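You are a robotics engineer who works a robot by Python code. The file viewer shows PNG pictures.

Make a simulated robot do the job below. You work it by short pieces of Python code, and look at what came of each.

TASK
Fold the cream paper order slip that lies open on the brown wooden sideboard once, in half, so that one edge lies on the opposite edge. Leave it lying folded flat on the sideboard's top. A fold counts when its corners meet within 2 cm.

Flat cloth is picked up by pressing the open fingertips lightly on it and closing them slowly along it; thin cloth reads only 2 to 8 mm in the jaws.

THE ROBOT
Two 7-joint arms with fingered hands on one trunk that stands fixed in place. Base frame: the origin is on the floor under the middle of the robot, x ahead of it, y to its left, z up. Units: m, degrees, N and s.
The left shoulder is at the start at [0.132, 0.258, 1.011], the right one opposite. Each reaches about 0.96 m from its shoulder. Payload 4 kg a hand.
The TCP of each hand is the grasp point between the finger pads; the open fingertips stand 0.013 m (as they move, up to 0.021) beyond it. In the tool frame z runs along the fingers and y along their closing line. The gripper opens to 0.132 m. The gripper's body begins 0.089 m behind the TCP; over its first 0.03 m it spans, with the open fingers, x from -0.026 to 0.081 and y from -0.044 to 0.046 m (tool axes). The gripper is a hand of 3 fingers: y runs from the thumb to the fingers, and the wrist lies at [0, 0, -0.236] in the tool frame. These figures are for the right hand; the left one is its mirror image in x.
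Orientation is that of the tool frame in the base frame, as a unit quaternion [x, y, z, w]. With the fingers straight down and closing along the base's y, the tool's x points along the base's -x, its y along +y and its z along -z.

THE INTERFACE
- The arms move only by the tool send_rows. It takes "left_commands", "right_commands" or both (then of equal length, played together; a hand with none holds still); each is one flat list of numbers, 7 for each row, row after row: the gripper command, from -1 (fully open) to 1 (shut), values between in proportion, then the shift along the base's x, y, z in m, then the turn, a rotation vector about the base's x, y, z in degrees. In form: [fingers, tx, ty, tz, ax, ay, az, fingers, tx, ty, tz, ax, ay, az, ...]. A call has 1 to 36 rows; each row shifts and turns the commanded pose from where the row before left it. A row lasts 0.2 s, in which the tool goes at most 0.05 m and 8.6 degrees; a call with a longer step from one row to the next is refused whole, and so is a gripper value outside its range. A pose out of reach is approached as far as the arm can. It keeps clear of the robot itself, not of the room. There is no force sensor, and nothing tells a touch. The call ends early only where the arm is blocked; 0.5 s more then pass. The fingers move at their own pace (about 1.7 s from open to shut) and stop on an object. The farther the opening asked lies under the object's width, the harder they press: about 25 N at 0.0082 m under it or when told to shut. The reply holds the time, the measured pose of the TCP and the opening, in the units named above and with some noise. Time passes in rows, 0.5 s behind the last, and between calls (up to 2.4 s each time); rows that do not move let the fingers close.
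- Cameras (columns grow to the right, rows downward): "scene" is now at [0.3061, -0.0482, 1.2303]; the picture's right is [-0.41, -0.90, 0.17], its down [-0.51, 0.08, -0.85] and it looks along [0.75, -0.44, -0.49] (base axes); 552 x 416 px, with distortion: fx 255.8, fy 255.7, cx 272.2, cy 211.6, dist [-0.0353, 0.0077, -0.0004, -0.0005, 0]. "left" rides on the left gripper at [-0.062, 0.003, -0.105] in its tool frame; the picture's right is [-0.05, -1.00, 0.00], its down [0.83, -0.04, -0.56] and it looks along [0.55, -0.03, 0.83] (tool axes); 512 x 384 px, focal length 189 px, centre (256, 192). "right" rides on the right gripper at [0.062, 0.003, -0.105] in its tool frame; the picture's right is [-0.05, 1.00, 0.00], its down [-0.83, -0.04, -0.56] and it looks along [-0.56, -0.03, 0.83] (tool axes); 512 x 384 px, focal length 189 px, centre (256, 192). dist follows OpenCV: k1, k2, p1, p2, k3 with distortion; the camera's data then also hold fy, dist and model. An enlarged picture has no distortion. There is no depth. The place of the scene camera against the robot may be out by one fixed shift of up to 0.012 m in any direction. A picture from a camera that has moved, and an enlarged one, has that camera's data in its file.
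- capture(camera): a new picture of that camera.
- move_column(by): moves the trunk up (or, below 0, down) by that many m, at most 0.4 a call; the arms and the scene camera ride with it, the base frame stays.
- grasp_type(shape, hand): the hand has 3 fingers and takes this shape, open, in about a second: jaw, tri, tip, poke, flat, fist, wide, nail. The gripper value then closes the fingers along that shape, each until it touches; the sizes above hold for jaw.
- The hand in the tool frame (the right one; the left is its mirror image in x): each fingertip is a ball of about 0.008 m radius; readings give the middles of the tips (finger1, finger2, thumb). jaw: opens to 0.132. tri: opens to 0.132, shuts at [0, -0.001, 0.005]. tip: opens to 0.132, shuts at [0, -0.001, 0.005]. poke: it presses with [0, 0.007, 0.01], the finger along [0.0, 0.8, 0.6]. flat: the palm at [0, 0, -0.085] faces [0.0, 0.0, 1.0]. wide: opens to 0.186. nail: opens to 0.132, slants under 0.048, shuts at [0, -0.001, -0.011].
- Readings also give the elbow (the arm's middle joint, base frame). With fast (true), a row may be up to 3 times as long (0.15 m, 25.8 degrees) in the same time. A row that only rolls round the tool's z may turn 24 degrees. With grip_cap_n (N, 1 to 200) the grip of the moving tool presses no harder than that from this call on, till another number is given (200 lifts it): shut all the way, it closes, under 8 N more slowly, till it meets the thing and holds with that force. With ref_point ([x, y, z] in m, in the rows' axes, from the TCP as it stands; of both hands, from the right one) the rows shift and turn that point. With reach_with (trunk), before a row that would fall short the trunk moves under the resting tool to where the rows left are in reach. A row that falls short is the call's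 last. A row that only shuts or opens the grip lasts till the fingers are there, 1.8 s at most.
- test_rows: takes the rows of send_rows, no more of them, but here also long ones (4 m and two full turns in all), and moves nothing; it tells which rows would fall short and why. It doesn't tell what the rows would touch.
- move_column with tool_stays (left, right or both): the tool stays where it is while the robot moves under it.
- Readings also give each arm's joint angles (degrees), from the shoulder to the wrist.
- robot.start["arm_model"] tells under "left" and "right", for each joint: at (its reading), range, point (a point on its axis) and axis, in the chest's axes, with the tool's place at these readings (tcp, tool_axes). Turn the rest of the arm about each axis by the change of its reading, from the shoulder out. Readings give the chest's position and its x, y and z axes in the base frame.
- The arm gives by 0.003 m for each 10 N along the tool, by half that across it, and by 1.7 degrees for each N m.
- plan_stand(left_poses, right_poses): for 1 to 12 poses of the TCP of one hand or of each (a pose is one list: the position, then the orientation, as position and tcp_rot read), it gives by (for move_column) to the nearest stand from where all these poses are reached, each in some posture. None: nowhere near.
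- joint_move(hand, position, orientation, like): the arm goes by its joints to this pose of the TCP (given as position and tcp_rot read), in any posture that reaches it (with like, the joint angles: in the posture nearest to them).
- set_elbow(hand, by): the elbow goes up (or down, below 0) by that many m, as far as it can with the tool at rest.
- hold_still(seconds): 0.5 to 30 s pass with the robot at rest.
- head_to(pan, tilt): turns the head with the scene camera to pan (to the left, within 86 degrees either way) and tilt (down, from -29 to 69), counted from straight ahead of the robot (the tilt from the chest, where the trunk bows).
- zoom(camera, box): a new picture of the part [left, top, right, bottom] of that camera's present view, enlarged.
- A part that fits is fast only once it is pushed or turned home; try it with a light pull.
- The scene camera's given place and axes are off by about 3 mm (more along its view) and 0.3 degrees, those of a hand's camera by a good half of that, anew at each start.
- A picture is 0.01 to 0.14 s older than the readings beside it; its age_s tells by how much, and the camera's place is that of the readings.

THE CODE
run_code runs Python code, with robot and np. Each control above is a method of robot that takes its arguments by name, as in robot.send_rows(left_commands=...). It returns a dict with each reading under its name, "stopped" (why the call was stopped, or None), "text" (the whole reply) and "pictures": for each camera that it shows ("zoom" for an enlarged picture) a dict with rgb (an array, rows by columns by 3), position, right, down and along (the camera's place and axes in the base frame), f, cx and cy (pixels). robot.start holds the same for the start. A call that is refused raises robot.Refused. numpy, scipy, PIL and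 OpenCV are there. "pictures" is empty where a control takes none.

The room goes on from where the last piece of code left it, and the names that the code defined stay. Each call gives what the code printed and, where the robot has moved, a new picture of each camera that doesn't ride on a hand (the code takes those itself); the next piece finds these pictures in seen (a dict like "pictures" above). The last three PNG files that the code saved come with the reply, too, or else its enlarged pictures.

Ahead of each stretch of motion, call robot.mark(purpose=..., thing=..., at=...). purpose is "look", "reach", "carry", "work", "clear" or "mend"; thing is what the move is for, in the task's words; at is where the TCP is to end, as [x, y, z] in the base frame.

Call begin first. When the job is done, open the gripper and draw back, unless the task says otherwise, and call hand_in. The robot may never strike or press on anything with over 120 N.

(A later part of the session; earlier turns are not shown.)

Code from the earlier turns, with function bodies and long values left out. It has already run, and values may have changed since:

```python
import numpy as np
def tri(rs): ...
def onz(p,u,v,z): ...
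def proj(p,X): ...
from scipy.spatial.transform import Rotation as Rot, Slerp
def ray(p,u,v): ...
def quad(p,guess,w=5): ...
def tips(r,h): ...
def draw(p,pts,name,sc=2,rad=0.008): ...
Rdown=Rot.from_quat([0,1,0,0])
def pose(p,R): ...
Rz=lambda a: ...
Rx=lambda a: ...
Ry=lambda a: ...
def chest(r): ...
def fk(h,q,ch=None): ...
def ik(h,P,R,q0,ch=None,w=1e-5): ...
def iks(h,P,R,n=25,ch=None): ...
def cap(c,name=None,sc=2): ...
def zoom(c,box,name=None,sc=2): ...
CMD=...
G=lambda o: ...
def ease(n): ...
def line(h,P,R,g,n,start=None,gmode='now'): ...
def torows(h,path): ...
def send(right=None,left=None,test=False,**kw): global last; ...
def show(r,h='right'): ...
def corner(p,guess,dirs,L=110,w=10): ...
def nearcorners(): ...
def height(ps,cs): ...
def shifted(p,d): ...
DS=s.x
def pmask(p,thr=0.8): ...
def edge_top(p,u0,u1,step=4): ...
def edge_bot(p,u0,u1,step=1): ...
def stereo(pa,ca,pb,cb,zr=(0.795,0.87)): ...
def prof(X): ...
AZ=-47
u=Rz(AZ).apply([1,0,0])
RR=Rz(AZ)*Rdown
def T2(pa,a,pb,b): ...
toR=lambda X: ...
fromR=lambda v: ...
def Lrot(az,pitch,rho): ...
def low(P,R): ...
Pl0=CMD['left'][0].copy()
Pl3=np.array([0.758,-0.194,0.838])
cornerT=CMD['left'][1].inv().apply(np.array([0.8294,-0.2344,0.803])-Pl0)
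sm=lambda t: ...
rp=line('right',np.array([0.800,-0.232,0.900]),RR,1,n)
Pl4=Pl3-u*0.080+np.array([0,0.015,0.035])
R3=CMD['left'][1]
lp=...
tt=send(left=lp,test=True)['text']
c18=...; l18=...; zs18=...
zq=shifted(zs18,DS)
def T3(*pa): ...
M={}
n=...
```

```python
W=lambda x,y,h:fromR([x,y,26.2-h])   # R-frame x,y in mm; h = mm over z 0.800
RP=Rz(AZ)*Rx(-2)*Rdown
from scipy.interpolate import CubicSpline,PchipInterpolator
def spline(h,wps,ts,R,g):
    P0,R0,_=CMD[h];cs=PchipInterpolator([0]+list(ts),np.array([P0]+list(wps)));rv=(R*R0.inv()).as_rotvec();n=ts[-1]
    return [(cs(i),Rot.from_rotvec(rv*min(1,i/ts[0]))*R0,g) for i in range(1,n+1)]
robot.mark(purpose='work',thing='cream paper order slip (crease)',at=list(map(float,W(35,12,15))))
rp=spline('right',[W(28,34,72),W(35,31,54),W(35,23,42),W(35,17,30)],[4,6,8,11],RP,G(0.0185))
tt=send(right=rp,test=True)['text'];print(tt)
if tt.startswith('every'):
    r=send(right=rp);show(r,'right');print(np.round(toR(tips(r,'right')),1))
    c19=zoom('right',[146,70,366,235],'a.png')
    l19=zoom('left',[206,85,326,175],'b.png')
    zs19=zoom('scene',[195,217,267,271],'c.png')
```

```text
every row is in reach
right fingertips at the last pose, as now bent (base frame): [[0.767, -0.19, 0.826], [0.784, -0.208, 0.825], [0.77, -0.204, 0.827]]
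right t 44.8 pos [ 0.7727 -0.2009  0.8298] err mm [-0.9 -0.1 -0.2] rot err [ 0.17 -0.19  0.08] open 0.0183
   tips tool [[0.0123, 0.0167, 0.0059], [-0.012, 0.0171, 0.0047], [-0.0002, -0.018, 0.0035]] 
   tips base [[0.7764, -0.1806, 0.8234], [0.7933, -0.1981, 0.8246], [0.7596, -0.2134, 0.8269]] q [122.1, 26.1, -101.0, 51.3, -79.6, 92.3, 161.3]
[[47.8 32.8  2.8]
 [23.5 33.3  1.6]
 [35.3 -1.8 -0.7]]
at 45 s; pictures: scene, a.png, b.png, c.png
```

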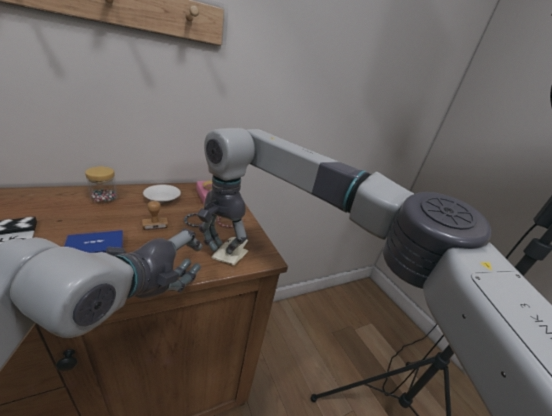

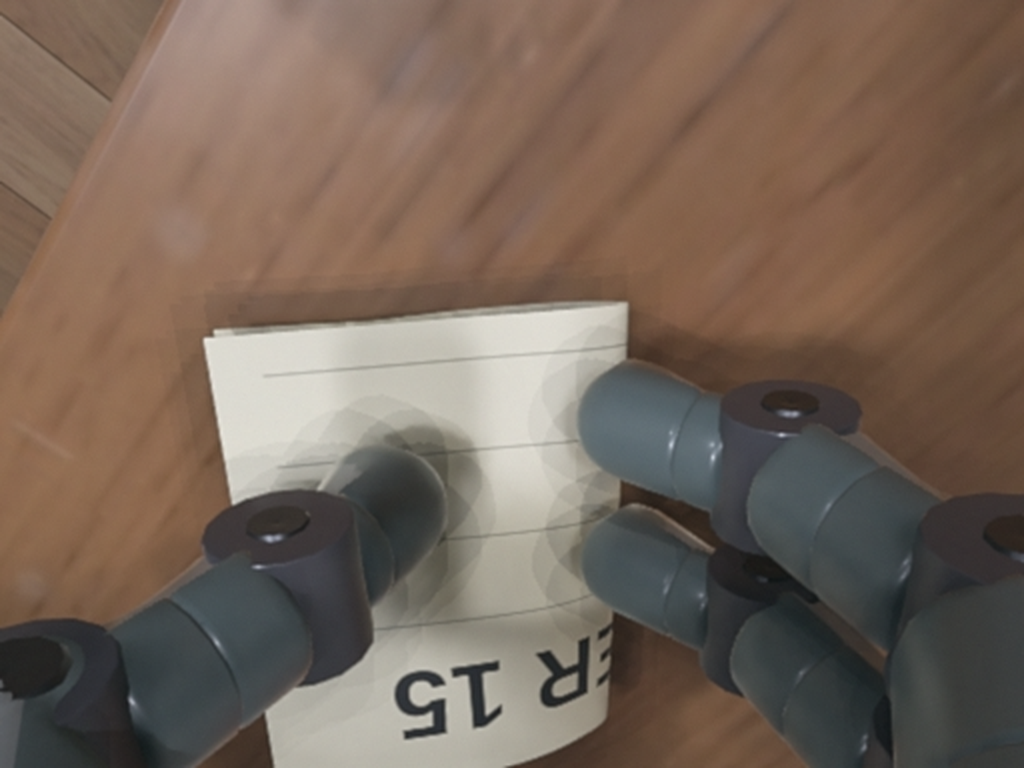

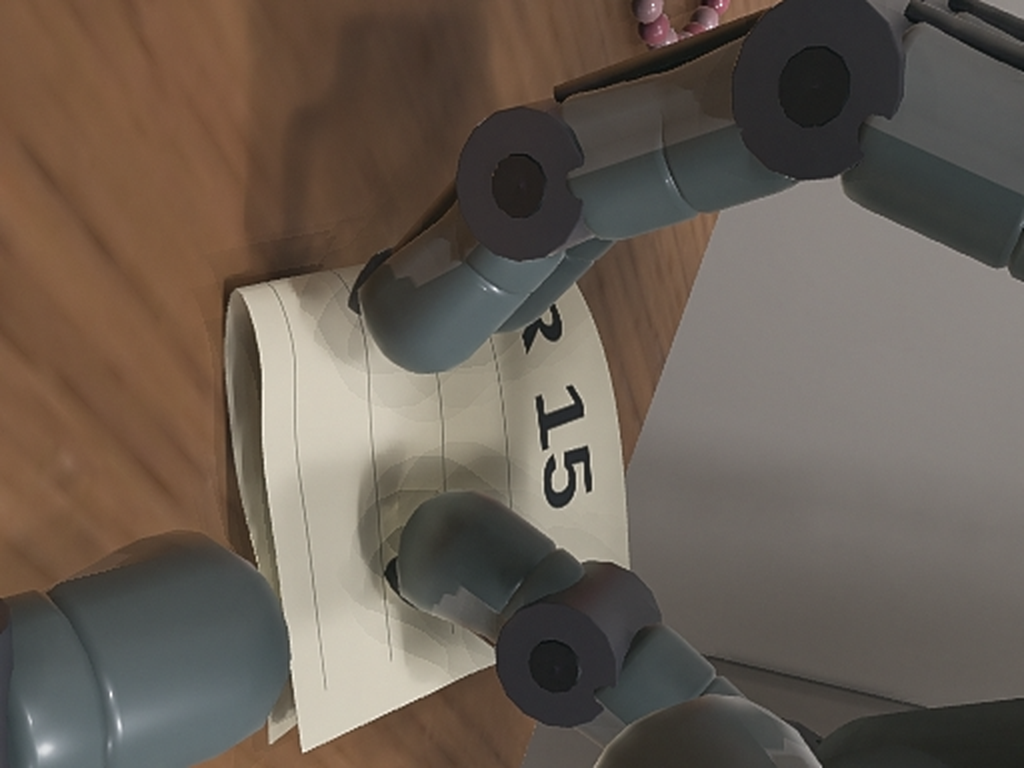

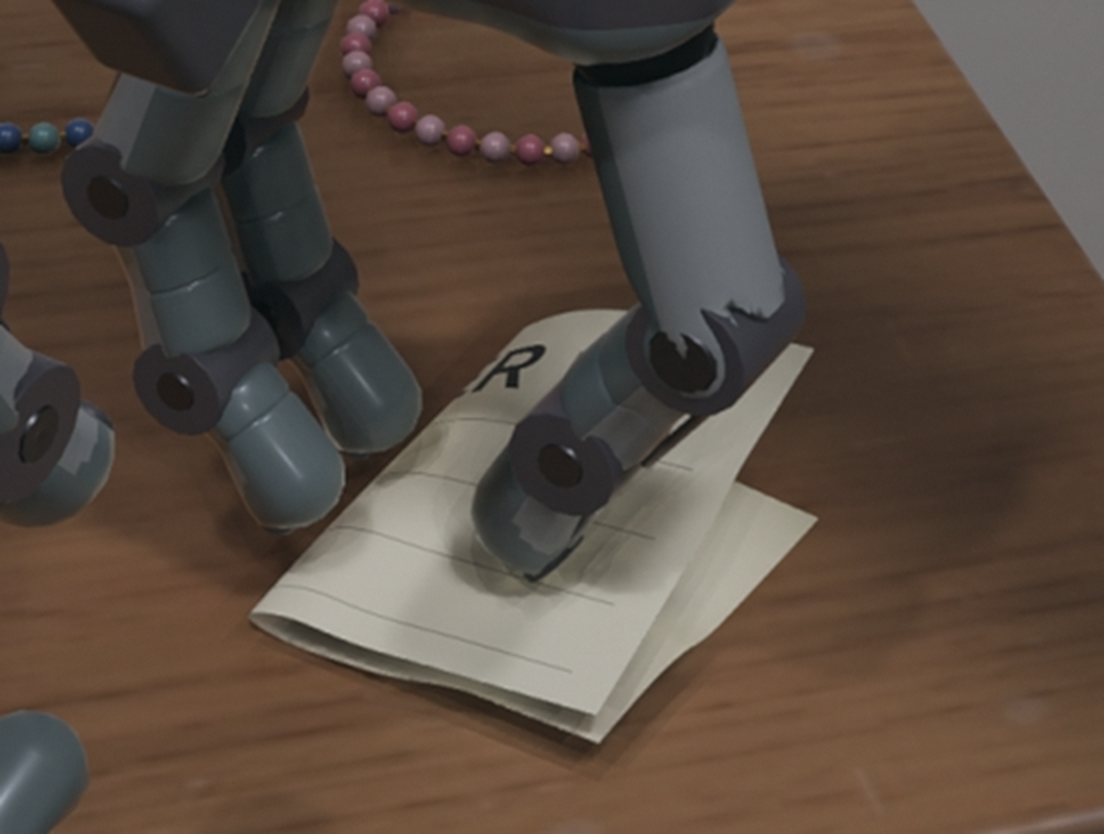

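```python
rp=spline('right',[W(35,12.5,23),W(35,11,17),W(35,11,12.5)],[2,4,7],RP,G(0.0185))
r=send(right=rp);show(r,'right');print(np.round(toR(tips(r,'right')),1))
c20=zoom('right',[146,70,366,235],'a.png')
l20=zoom('left',[206,85,326,175],'b.png')
zs20=zoom('scene',[195,217,267,271],'c.png')
```

```text
right t 46.4 pos [ 0.7688 -0.2056  0.8156] err mm [-0.4 -0.7  3.1] rot err [ 0.33 -0.39 -0.03] open 0.0187
   tips tool [[0.0123, 0.0167, 0.0059], [-0.012, 0.0171, 0.0047], [0.0006, -0.019, 0.0047]] 
   tips base [[0.7725, -0.1853, 0.8093], [0.7894, -0.2028, 0.8105], [0.7544, -0.2182, 0.8114]] q [121.8, 27.4, -103.2, 53.5, -78.5, 89.8, 161.9]
[[47.  26.8 16.9]
 [22.7 27.2 15.7]
 [35.4 -8.9 14.8]]
at 46 s; pictures: scene, a.png, b.png, c.png
```

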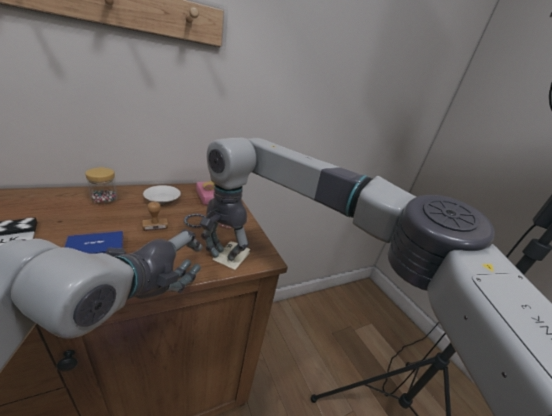

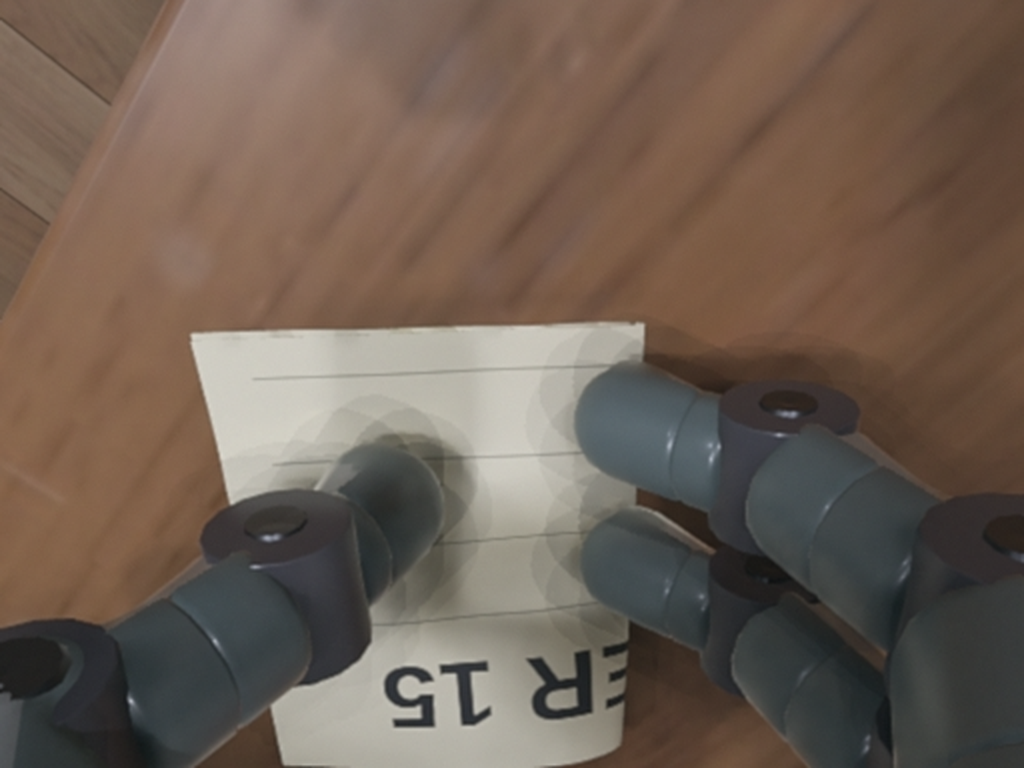

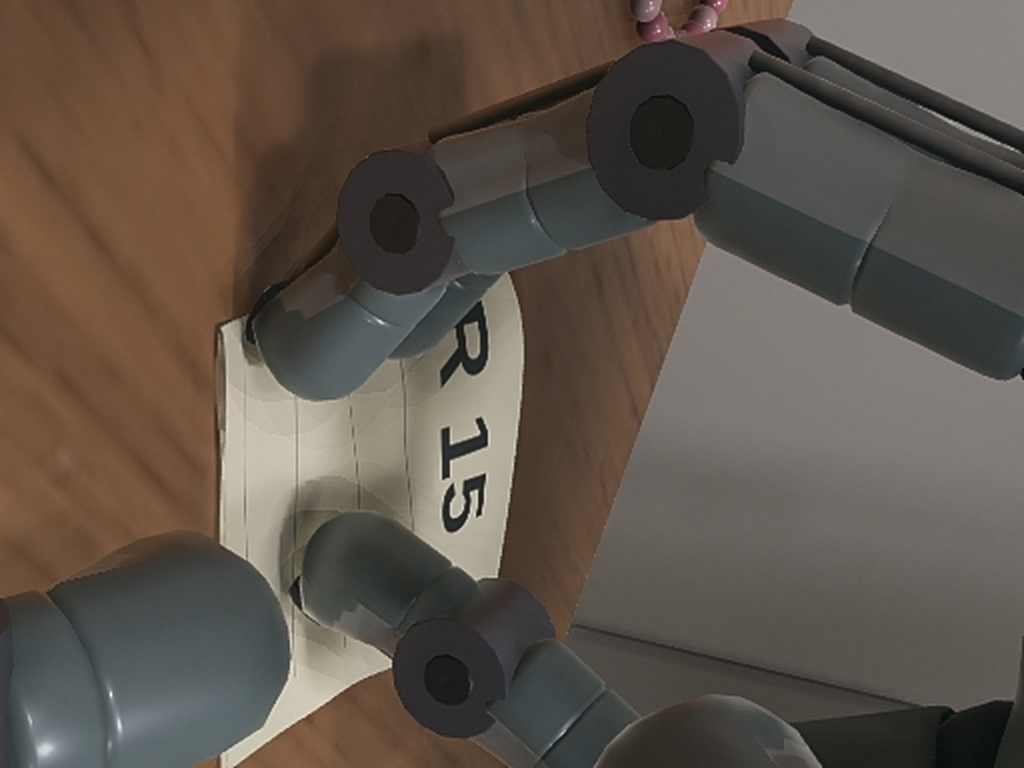

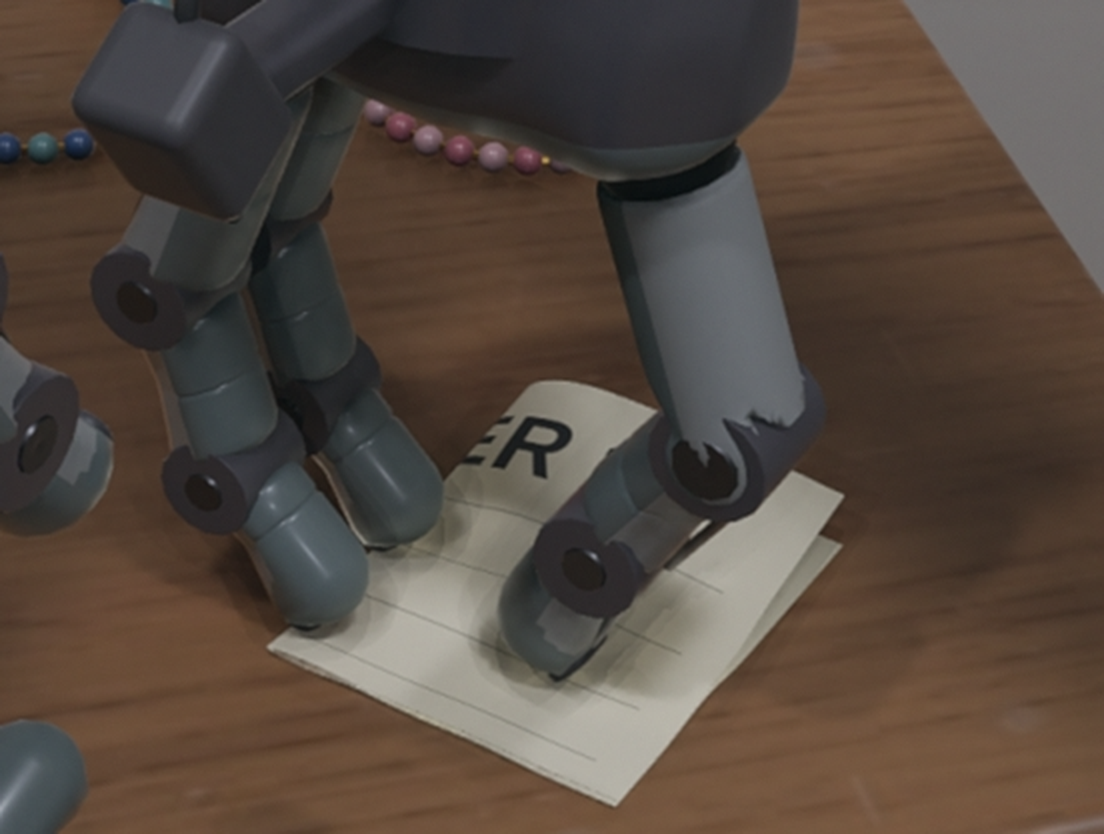

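```python
rp=spline('right',[W(35,11.5,20),W(33,14,36),W(16,17,53),W(0,18,54)],[2,4,6,8],RP,G(0.0185))
r=send(right=rp);show(r,'right')
c21=zoom('right',[146,40,366,205],'a.png')
l21=zoom('left',[206,85,326,175],'b.png')
zs21=zoom('scene',[195,217,267,271],'c.png')
```

```text
right t 48.4 pos [ 0.7977 -0.226   0.8532] err mm [-0.5 -0.3 -0.8] rot err [ 0.21 -0.09  0.07] open 0.017
   tips tool [[0.0119, 0.0182, 0.0059], [-0.0123, 0.0186, 0.0052], [-0.0002, -0.0182, 0.0046]] 
   tips base [[0.8027, -0.205, 0.8468], [0.8196, -0.2224, 0.8474], [0.7844, -0.2387, 0.8492]] q [123.5, 22.9, -102.6, 40.8, -77.9, 94.4, 153.9]
at 48 s; pictures: scene, a.png, b.png, c.png
```

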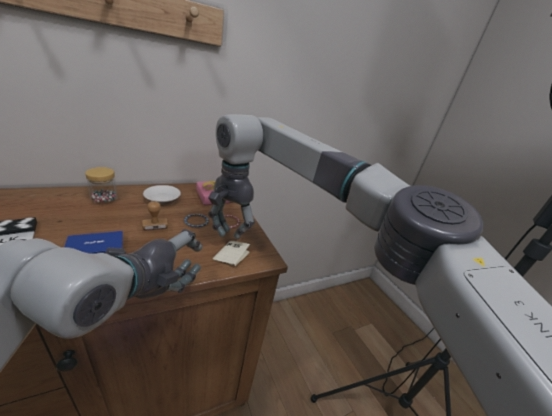

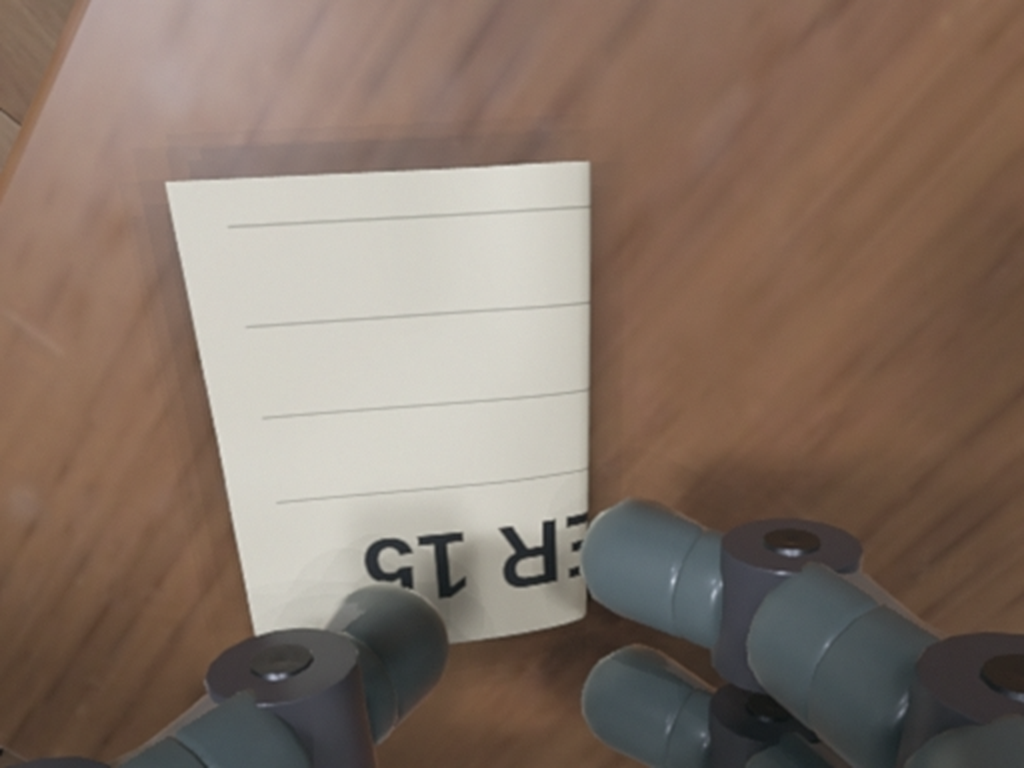

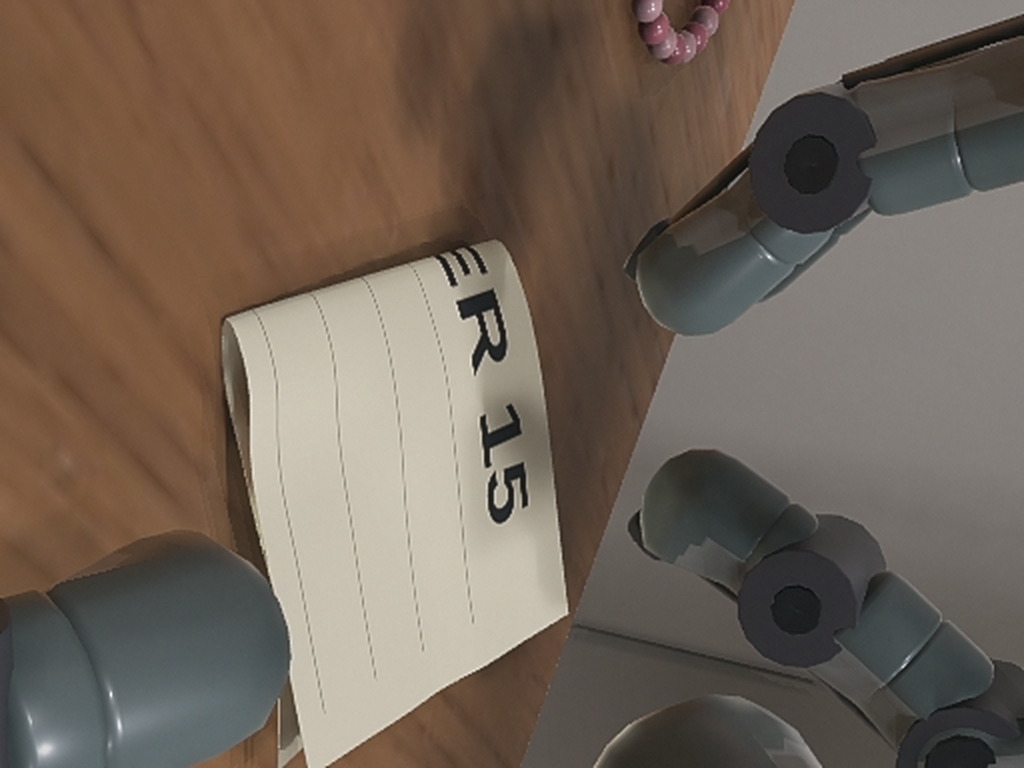

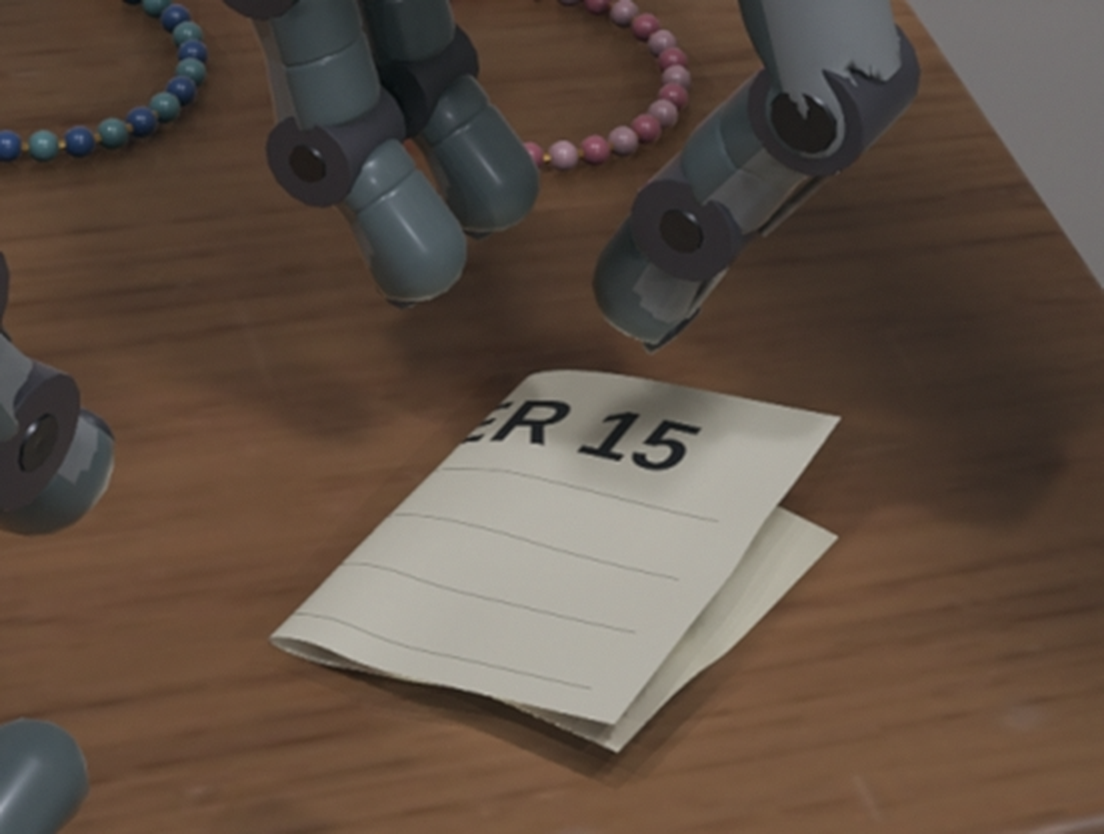

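```python
zq=shifted(zs21,DS)
for n,pa in dict(fold_near=[(c21,(589,162)),(zq,(270,640)),(l21,(224,319))],top_near=[(c21,(166,182)),(zq,(613,723))],top_far=[(zq,(841,416)),(l21,(568,612))]).items():
    X,e=T3(*pa);M[n]=X;print(n,X,e,np.round(toR(X),1))
X=onz(c21,585/2,618/2,0.804);print('fold far',np.round(toR(X),1),np.linalg.norm(X-M['fold_near']))
print('bot far',np.round(toR(onz(zq,838/2,537/2,.8)),1))
```

```text
fold_near [ 0.7683 -0.1762  0.8008] [0.0007, 0.0009, 0.0009] [56.6 29.9 25.4]
top_near [ 0.7228 -0.2167  0.8146] [0.0007, 0.0007] [ 58.  -30.9  11.6]
top_far [ 0.7748 -0.272   0.8248] [0.0006, 0.0006] [-17.8 -30.6   1.4]
fold far [-18.7  28.8  22.2] 0.07539189204746653
bot far [-17.3 -33.9  26.2]
at 48 s; pictures: none, as the robot has not moved
```

```python
robot.mark(purpose='work',thing='cream paper order slip (crease)',at=list(map(float,W(0.5,8.5,15))))
rp=spline('right',[W(0.5,10.5,32),W(0.5,8.7,19),W(0.5,8.5,12.0)],[3,6,9],RP,G(0.0185))
r=send(right=rp);show(r,'right');print(np.round(toR(tips(r,'right')),1))
c22=zoom('right',[146,20,366,235],'a.png')
l22=zoom('left',[206,85,346,190],'b.png')
zs22=zoom('scene',[195,217,267,271],'c.png')
```

```text
right t 50.4 pos [ 0.7907 -0.2314  0.8152] err mm [-0.2  0.4  3.2] rot err [ 0.17 -0.19  0.08] open 0.0174
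   tips tool [[0.0115, 0.0172, 0.0045], [-0.0119, 0.0162, 0.0049], [-0.0002, -0.0182, 0.0046]] 
   tips base [[0.7953, -0.2114, 0.8102], [0.8105, -0.2291, 0.8098], [0.7774, -0.2441, 0.8112]] q [120.7, 25.8, -102.8, 45.5, -78.8, 90.6, 155.6]
[[ 12.5  25.7  16. ]
 [-10.9  24.7  16.4]
 [  0.7  -9.7  15. ]]
at 50 s; pictures: scene, a.png, b.png, c.png
```

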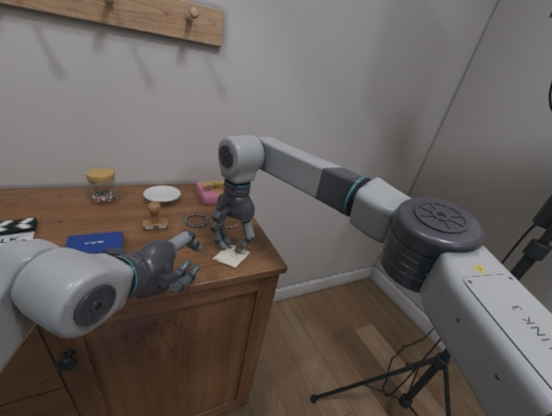

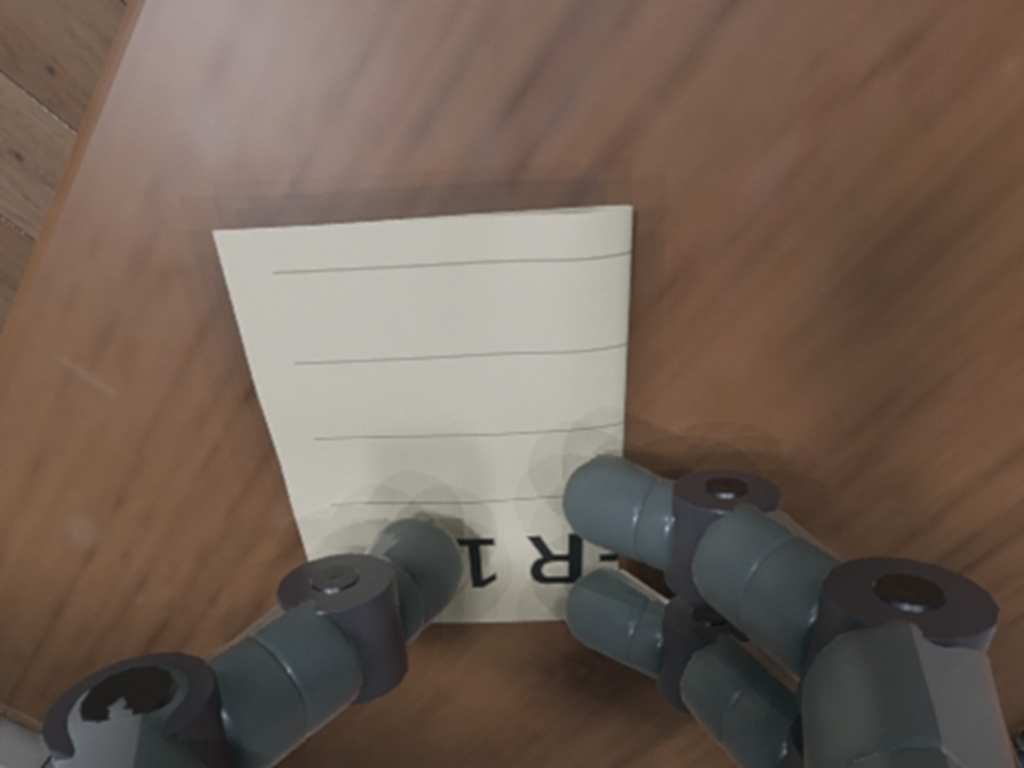

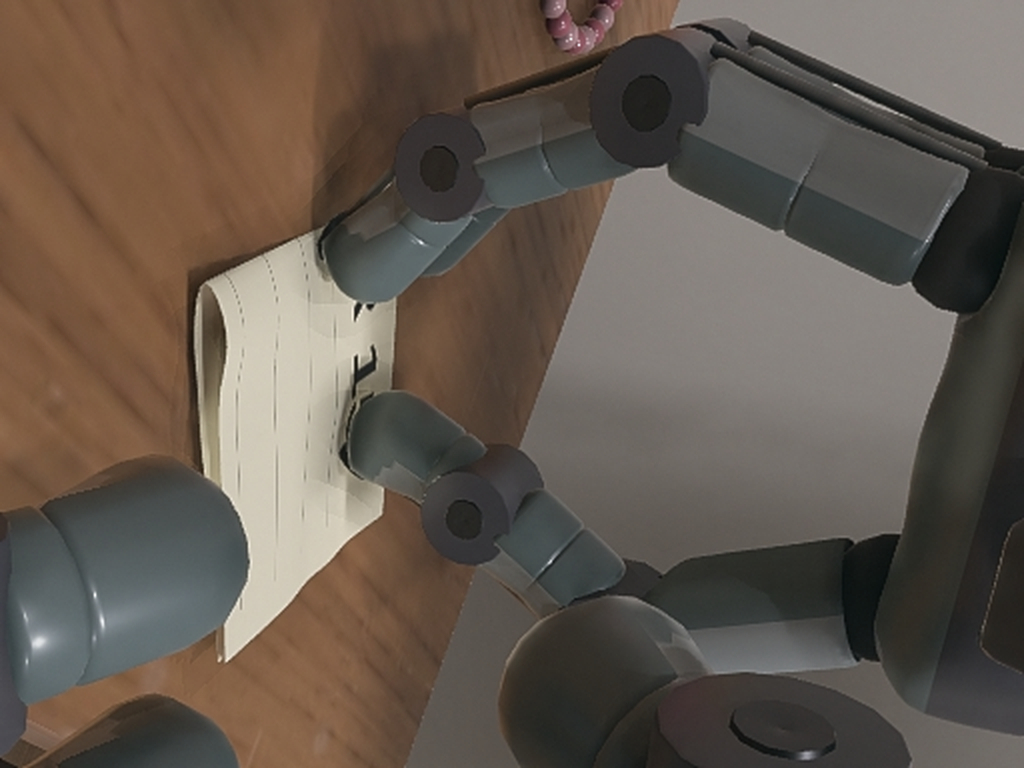

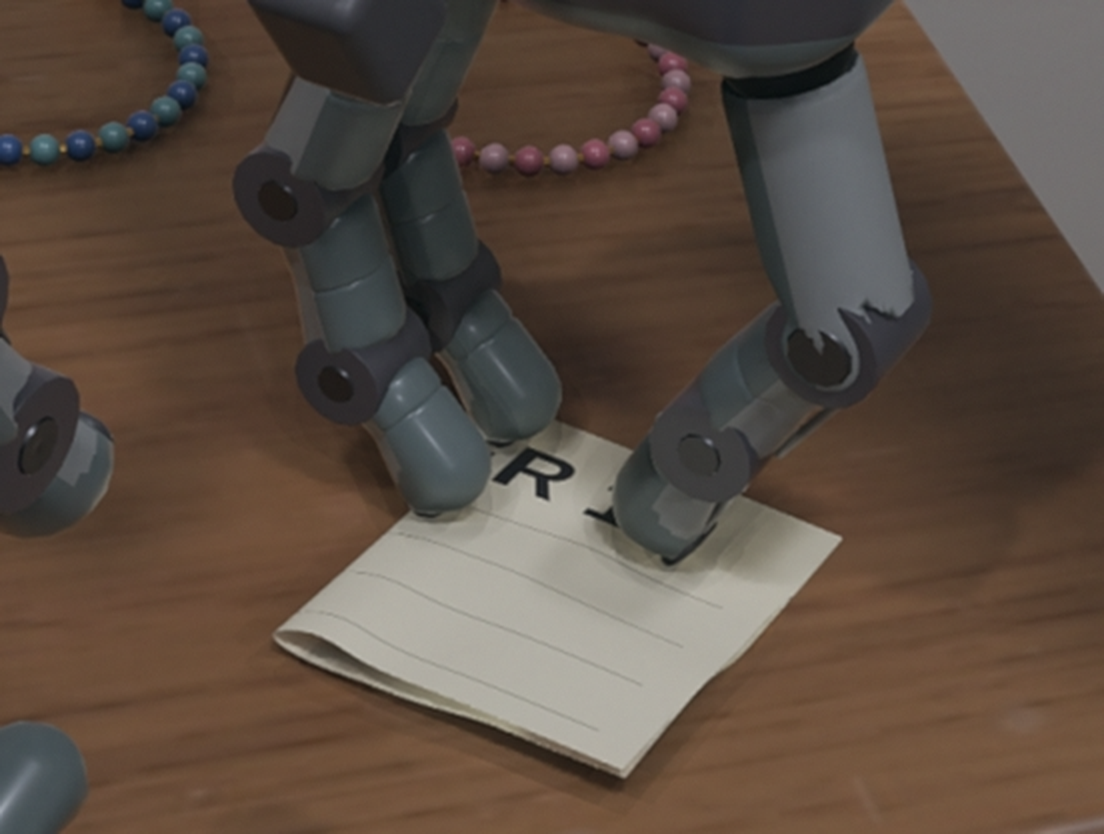

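```python
robot.mark(purpose='clear',thing='cream paper order slip',at=list(map(float,W(0.5,9,48))))
rp=spline('right',[W(0.5,8.6,19),W(0.5,9,48)],[2,6],RP,G(0.0185))
r=send(right=rp);show(r,'right')
c23=zoom('right',[146,40,366,205],'a.png')
l23=zoom('left',[206,85,346,190],'b.png')
zs23=zoom('scene',[195,217,267,271],'c.png')
```

```text
right t 52.0 pos [ 0.7909 -0.2316  0.8475] err mm [-0.3 -0.1 -0.5] rot err [ 0.17 -0.19 -0.03] open 0.0195
   tips tool [[0.0127, 0.0165, 0.0057], [-0.0124, 0.0165, 0.006], [-0.0001, -0.0187, 0.0041]] 
   tips base [[0.7942, -0.2112, 0.8413], [0.8113, -0.2296, 0.841], [0.7772, -0.2445, 0.844]] q [123.1, 25.1, -102.2, 44.0, -78.5, 93.7, 155.1]
at 52 s; pictures: scene, a.png, b.png, c.png
```

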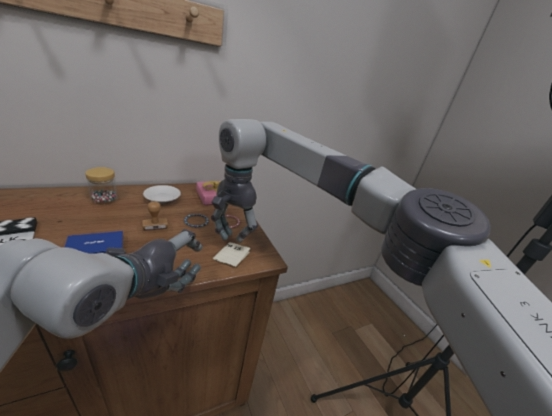

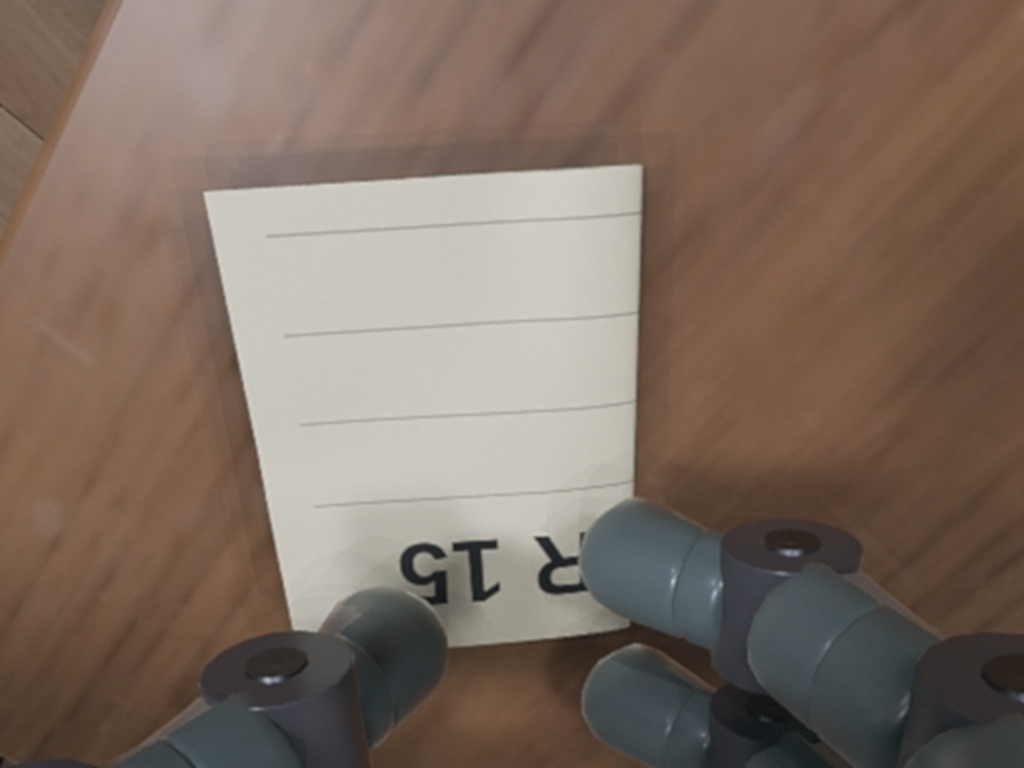

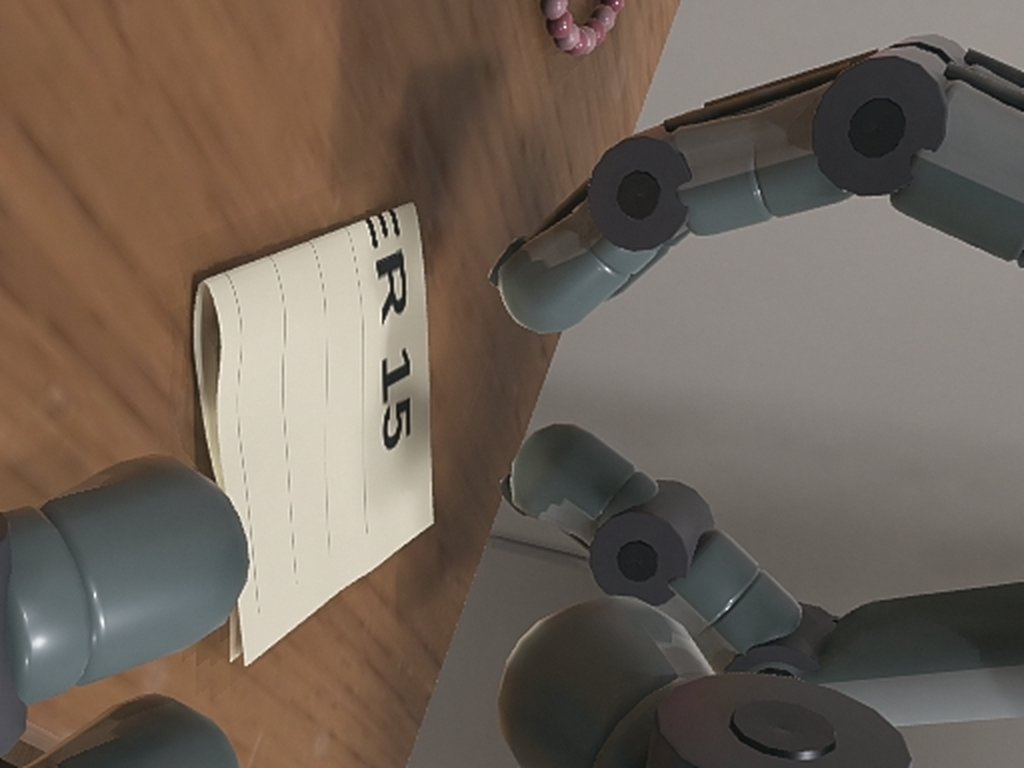

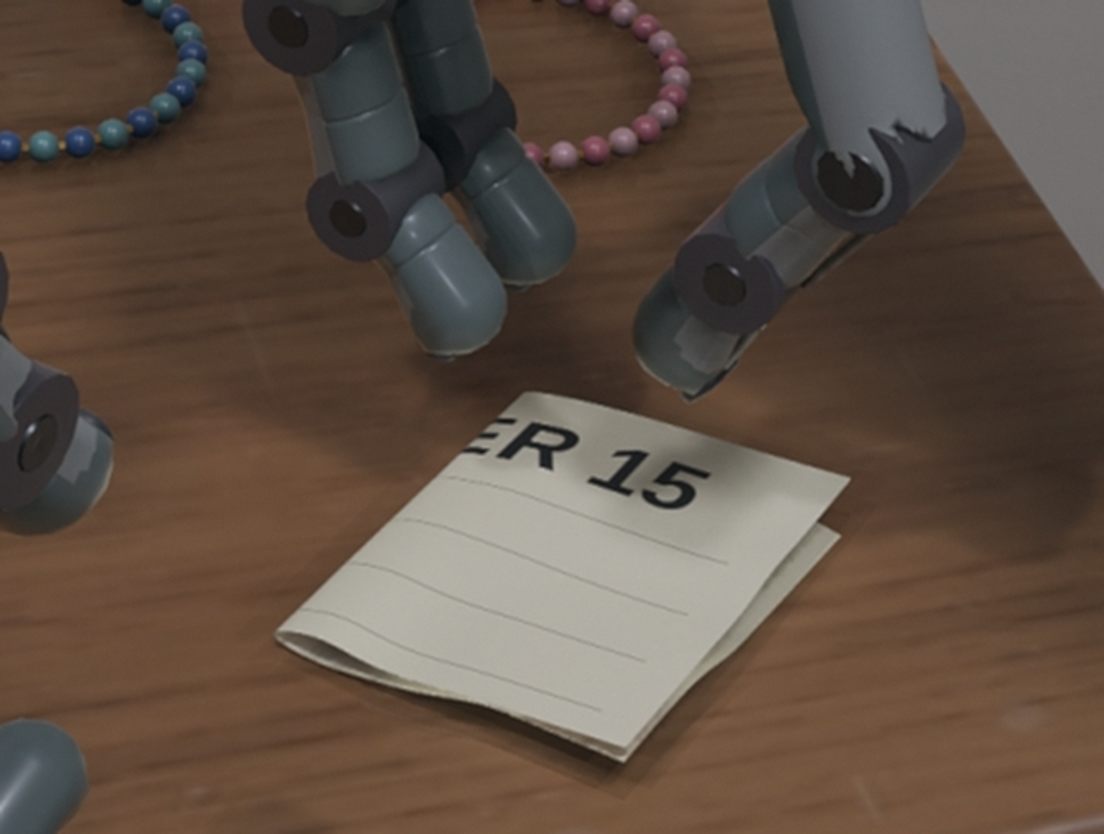

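```python
zq=shifted(zs23,DS)
for n,pa in dict(fold_near=[(c23,(641,165)),(zq,(275,634)),(l23,(201,281))],top_near=[(c23,(204,191)),(zq,(624,752)),(l23,(246,665))],bot_near=[(zq,(624,764)),(l23,(231,661))],top_far=[(zq,(851,479)),(l23,(434,523))],fold_far=[(zq,(527,392)),(l23,(412,203))]).items():
    X,e=T3(*pa);M[n]=X;print(n,X,e,np.round(toR(X),1))
M['bot_far']=onz(zq,841/2,537/2,.8);print('bot far',M['bot_far'],np.round(toR(M['bot_far']),1))
print('near gap',np.linalg.norm(M['top_near']-M['bot_near']),'far gap',np.linalg.norm(M['top_far']-M['bot_far']))
s=zoom('scene',[210,236,254,269],'a.png')
```

```text
fold_near [ 0.7691 -0.178   0.8012] [0.0001, 0.0002, 0.0002] [54.8 29.3 25. ]
top_near [ 0.7227 -0.22    0.8092] [0.0006, 0.0006, 0.0007] [ 55.6 -33.3  17. ]
bot_near [ 0.7221 -0.2198  0.8069] [0.0002, 0.0002] [ 56.2 -33.6  19.3]
top_far [ 0.7735 -0.2751  0.8121] [0.0007, 0.0007] [-19.2 -33.7  14.1]
fold_far [ 0.821  -0.234   0.8011] [0.0008, 0.0008] [-21.6  29.   25.1]
bot far [ 0.7719 -0.2744  0.8   ] [-17.7 -34.4  26.2]
near gap 0.002408541640957341 far gap 0.012225444042281479
at 52 s; pictures: a.png
```

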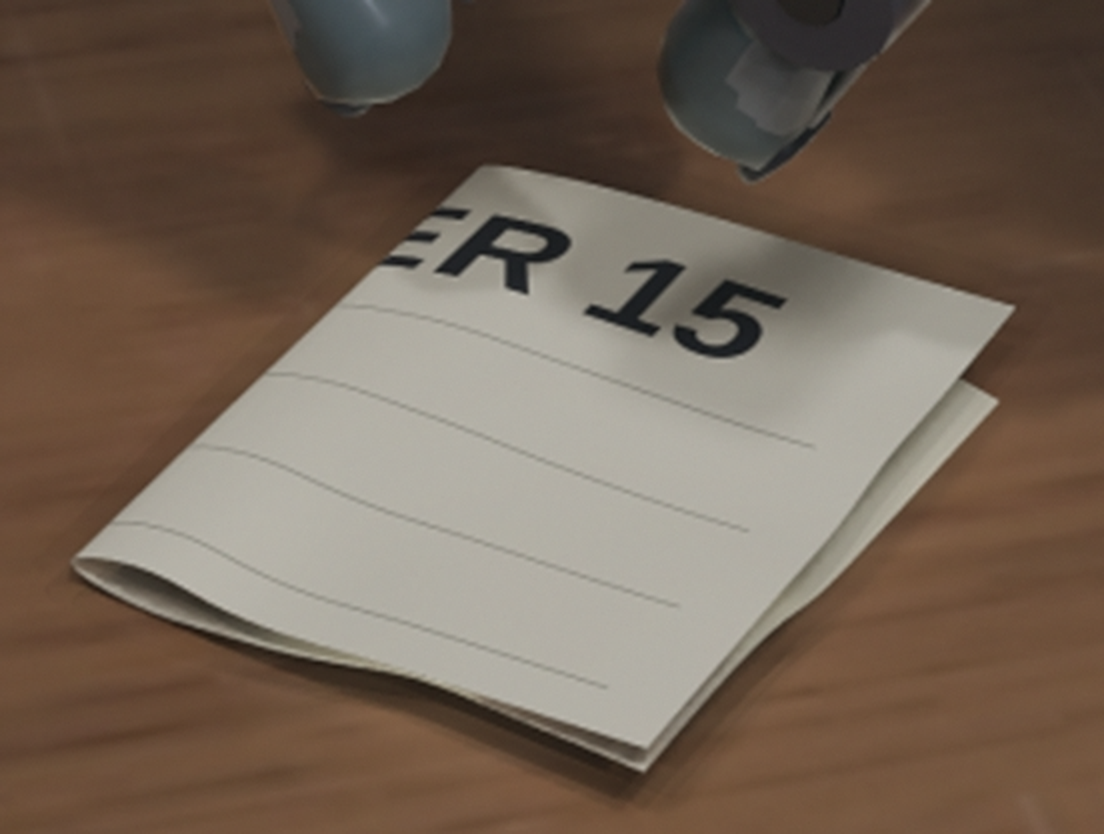

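```python
robot.mark(purpose='work',thing='cream paper order slip (crease)',at=list(map(float,W(-4.5,8.3,15))))
rp=spline('right',[W(-4.5,8.5,26),W(-4.5,8.3,16),W(-4.5,8.3,8.0)],[3,5,8],RP,G(0.0185))
rp+=[rp[-1]]*2
r=send(right=rp);show(r,'right');print(np.round(toR(tips(r,'right')),1))
l24=zoom('left',[206,85,346,190],'b.png')
zs24=zoom('scene',[210,236,254,269],'a.png')
rp=spline('right',[W(-4.5,8.3,18),W(-4.5,9,48)],[3,7],RP,G(0.0185))
r=send(right=rp);show(r,'right')
l25=zoom('left',[206,85,346,190],'b.png')
zs25=zoom('scene',[210,236,254,269],'c.png')
```

```text
right t 54.5 pos [ 0.7947 -0.2346  0.8143] err mm [0.6 1.  6.3] rot err [ 0.45 -0.69 -0.03] open 0.0202
   tips tool [[0.0122, 0.0161, 0.004], [-0.0122, 0.0162, 0.0049], [-0.0001, -0.0187, 0.0041]] 
   tips base [[0.7981, -0.2148, 0.8099], [0.8148, -0.2326, 0.8091], [0.781, -0.2475, 0.8106]] q [120.3, 25.6, -102.3, 44.4, -79.2, 90.3, 154.9]
[[  8.1  25.4  16.3]
 [-16.3  25.5  17.1]
 [ -4.2  -9.4  15.6]]
right t 56.4 pos [ 0.7952 -0.2344  0.8489] err mm [0.5 0.8 0.9] rot err [ 0.21 -0.09  0.07] open 0.0174
   tips tool [[0.0121, 0.0178, 0.0044], [-0.0124, 0.0177, 0.0056], [0.0001, -0.0176, 0.0052]] 
   tips base [[0.7998, -0.2135, 0.844], [0.8165, -0.2315, 0.8427], [0.7822, -0.2464, 0.8443]] q [122.9, 24.6, -101.8, 42.6, -78.9, 94.0, 154.0]
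at 56 s; pictures: scene, a.png, b.png, c.png
```

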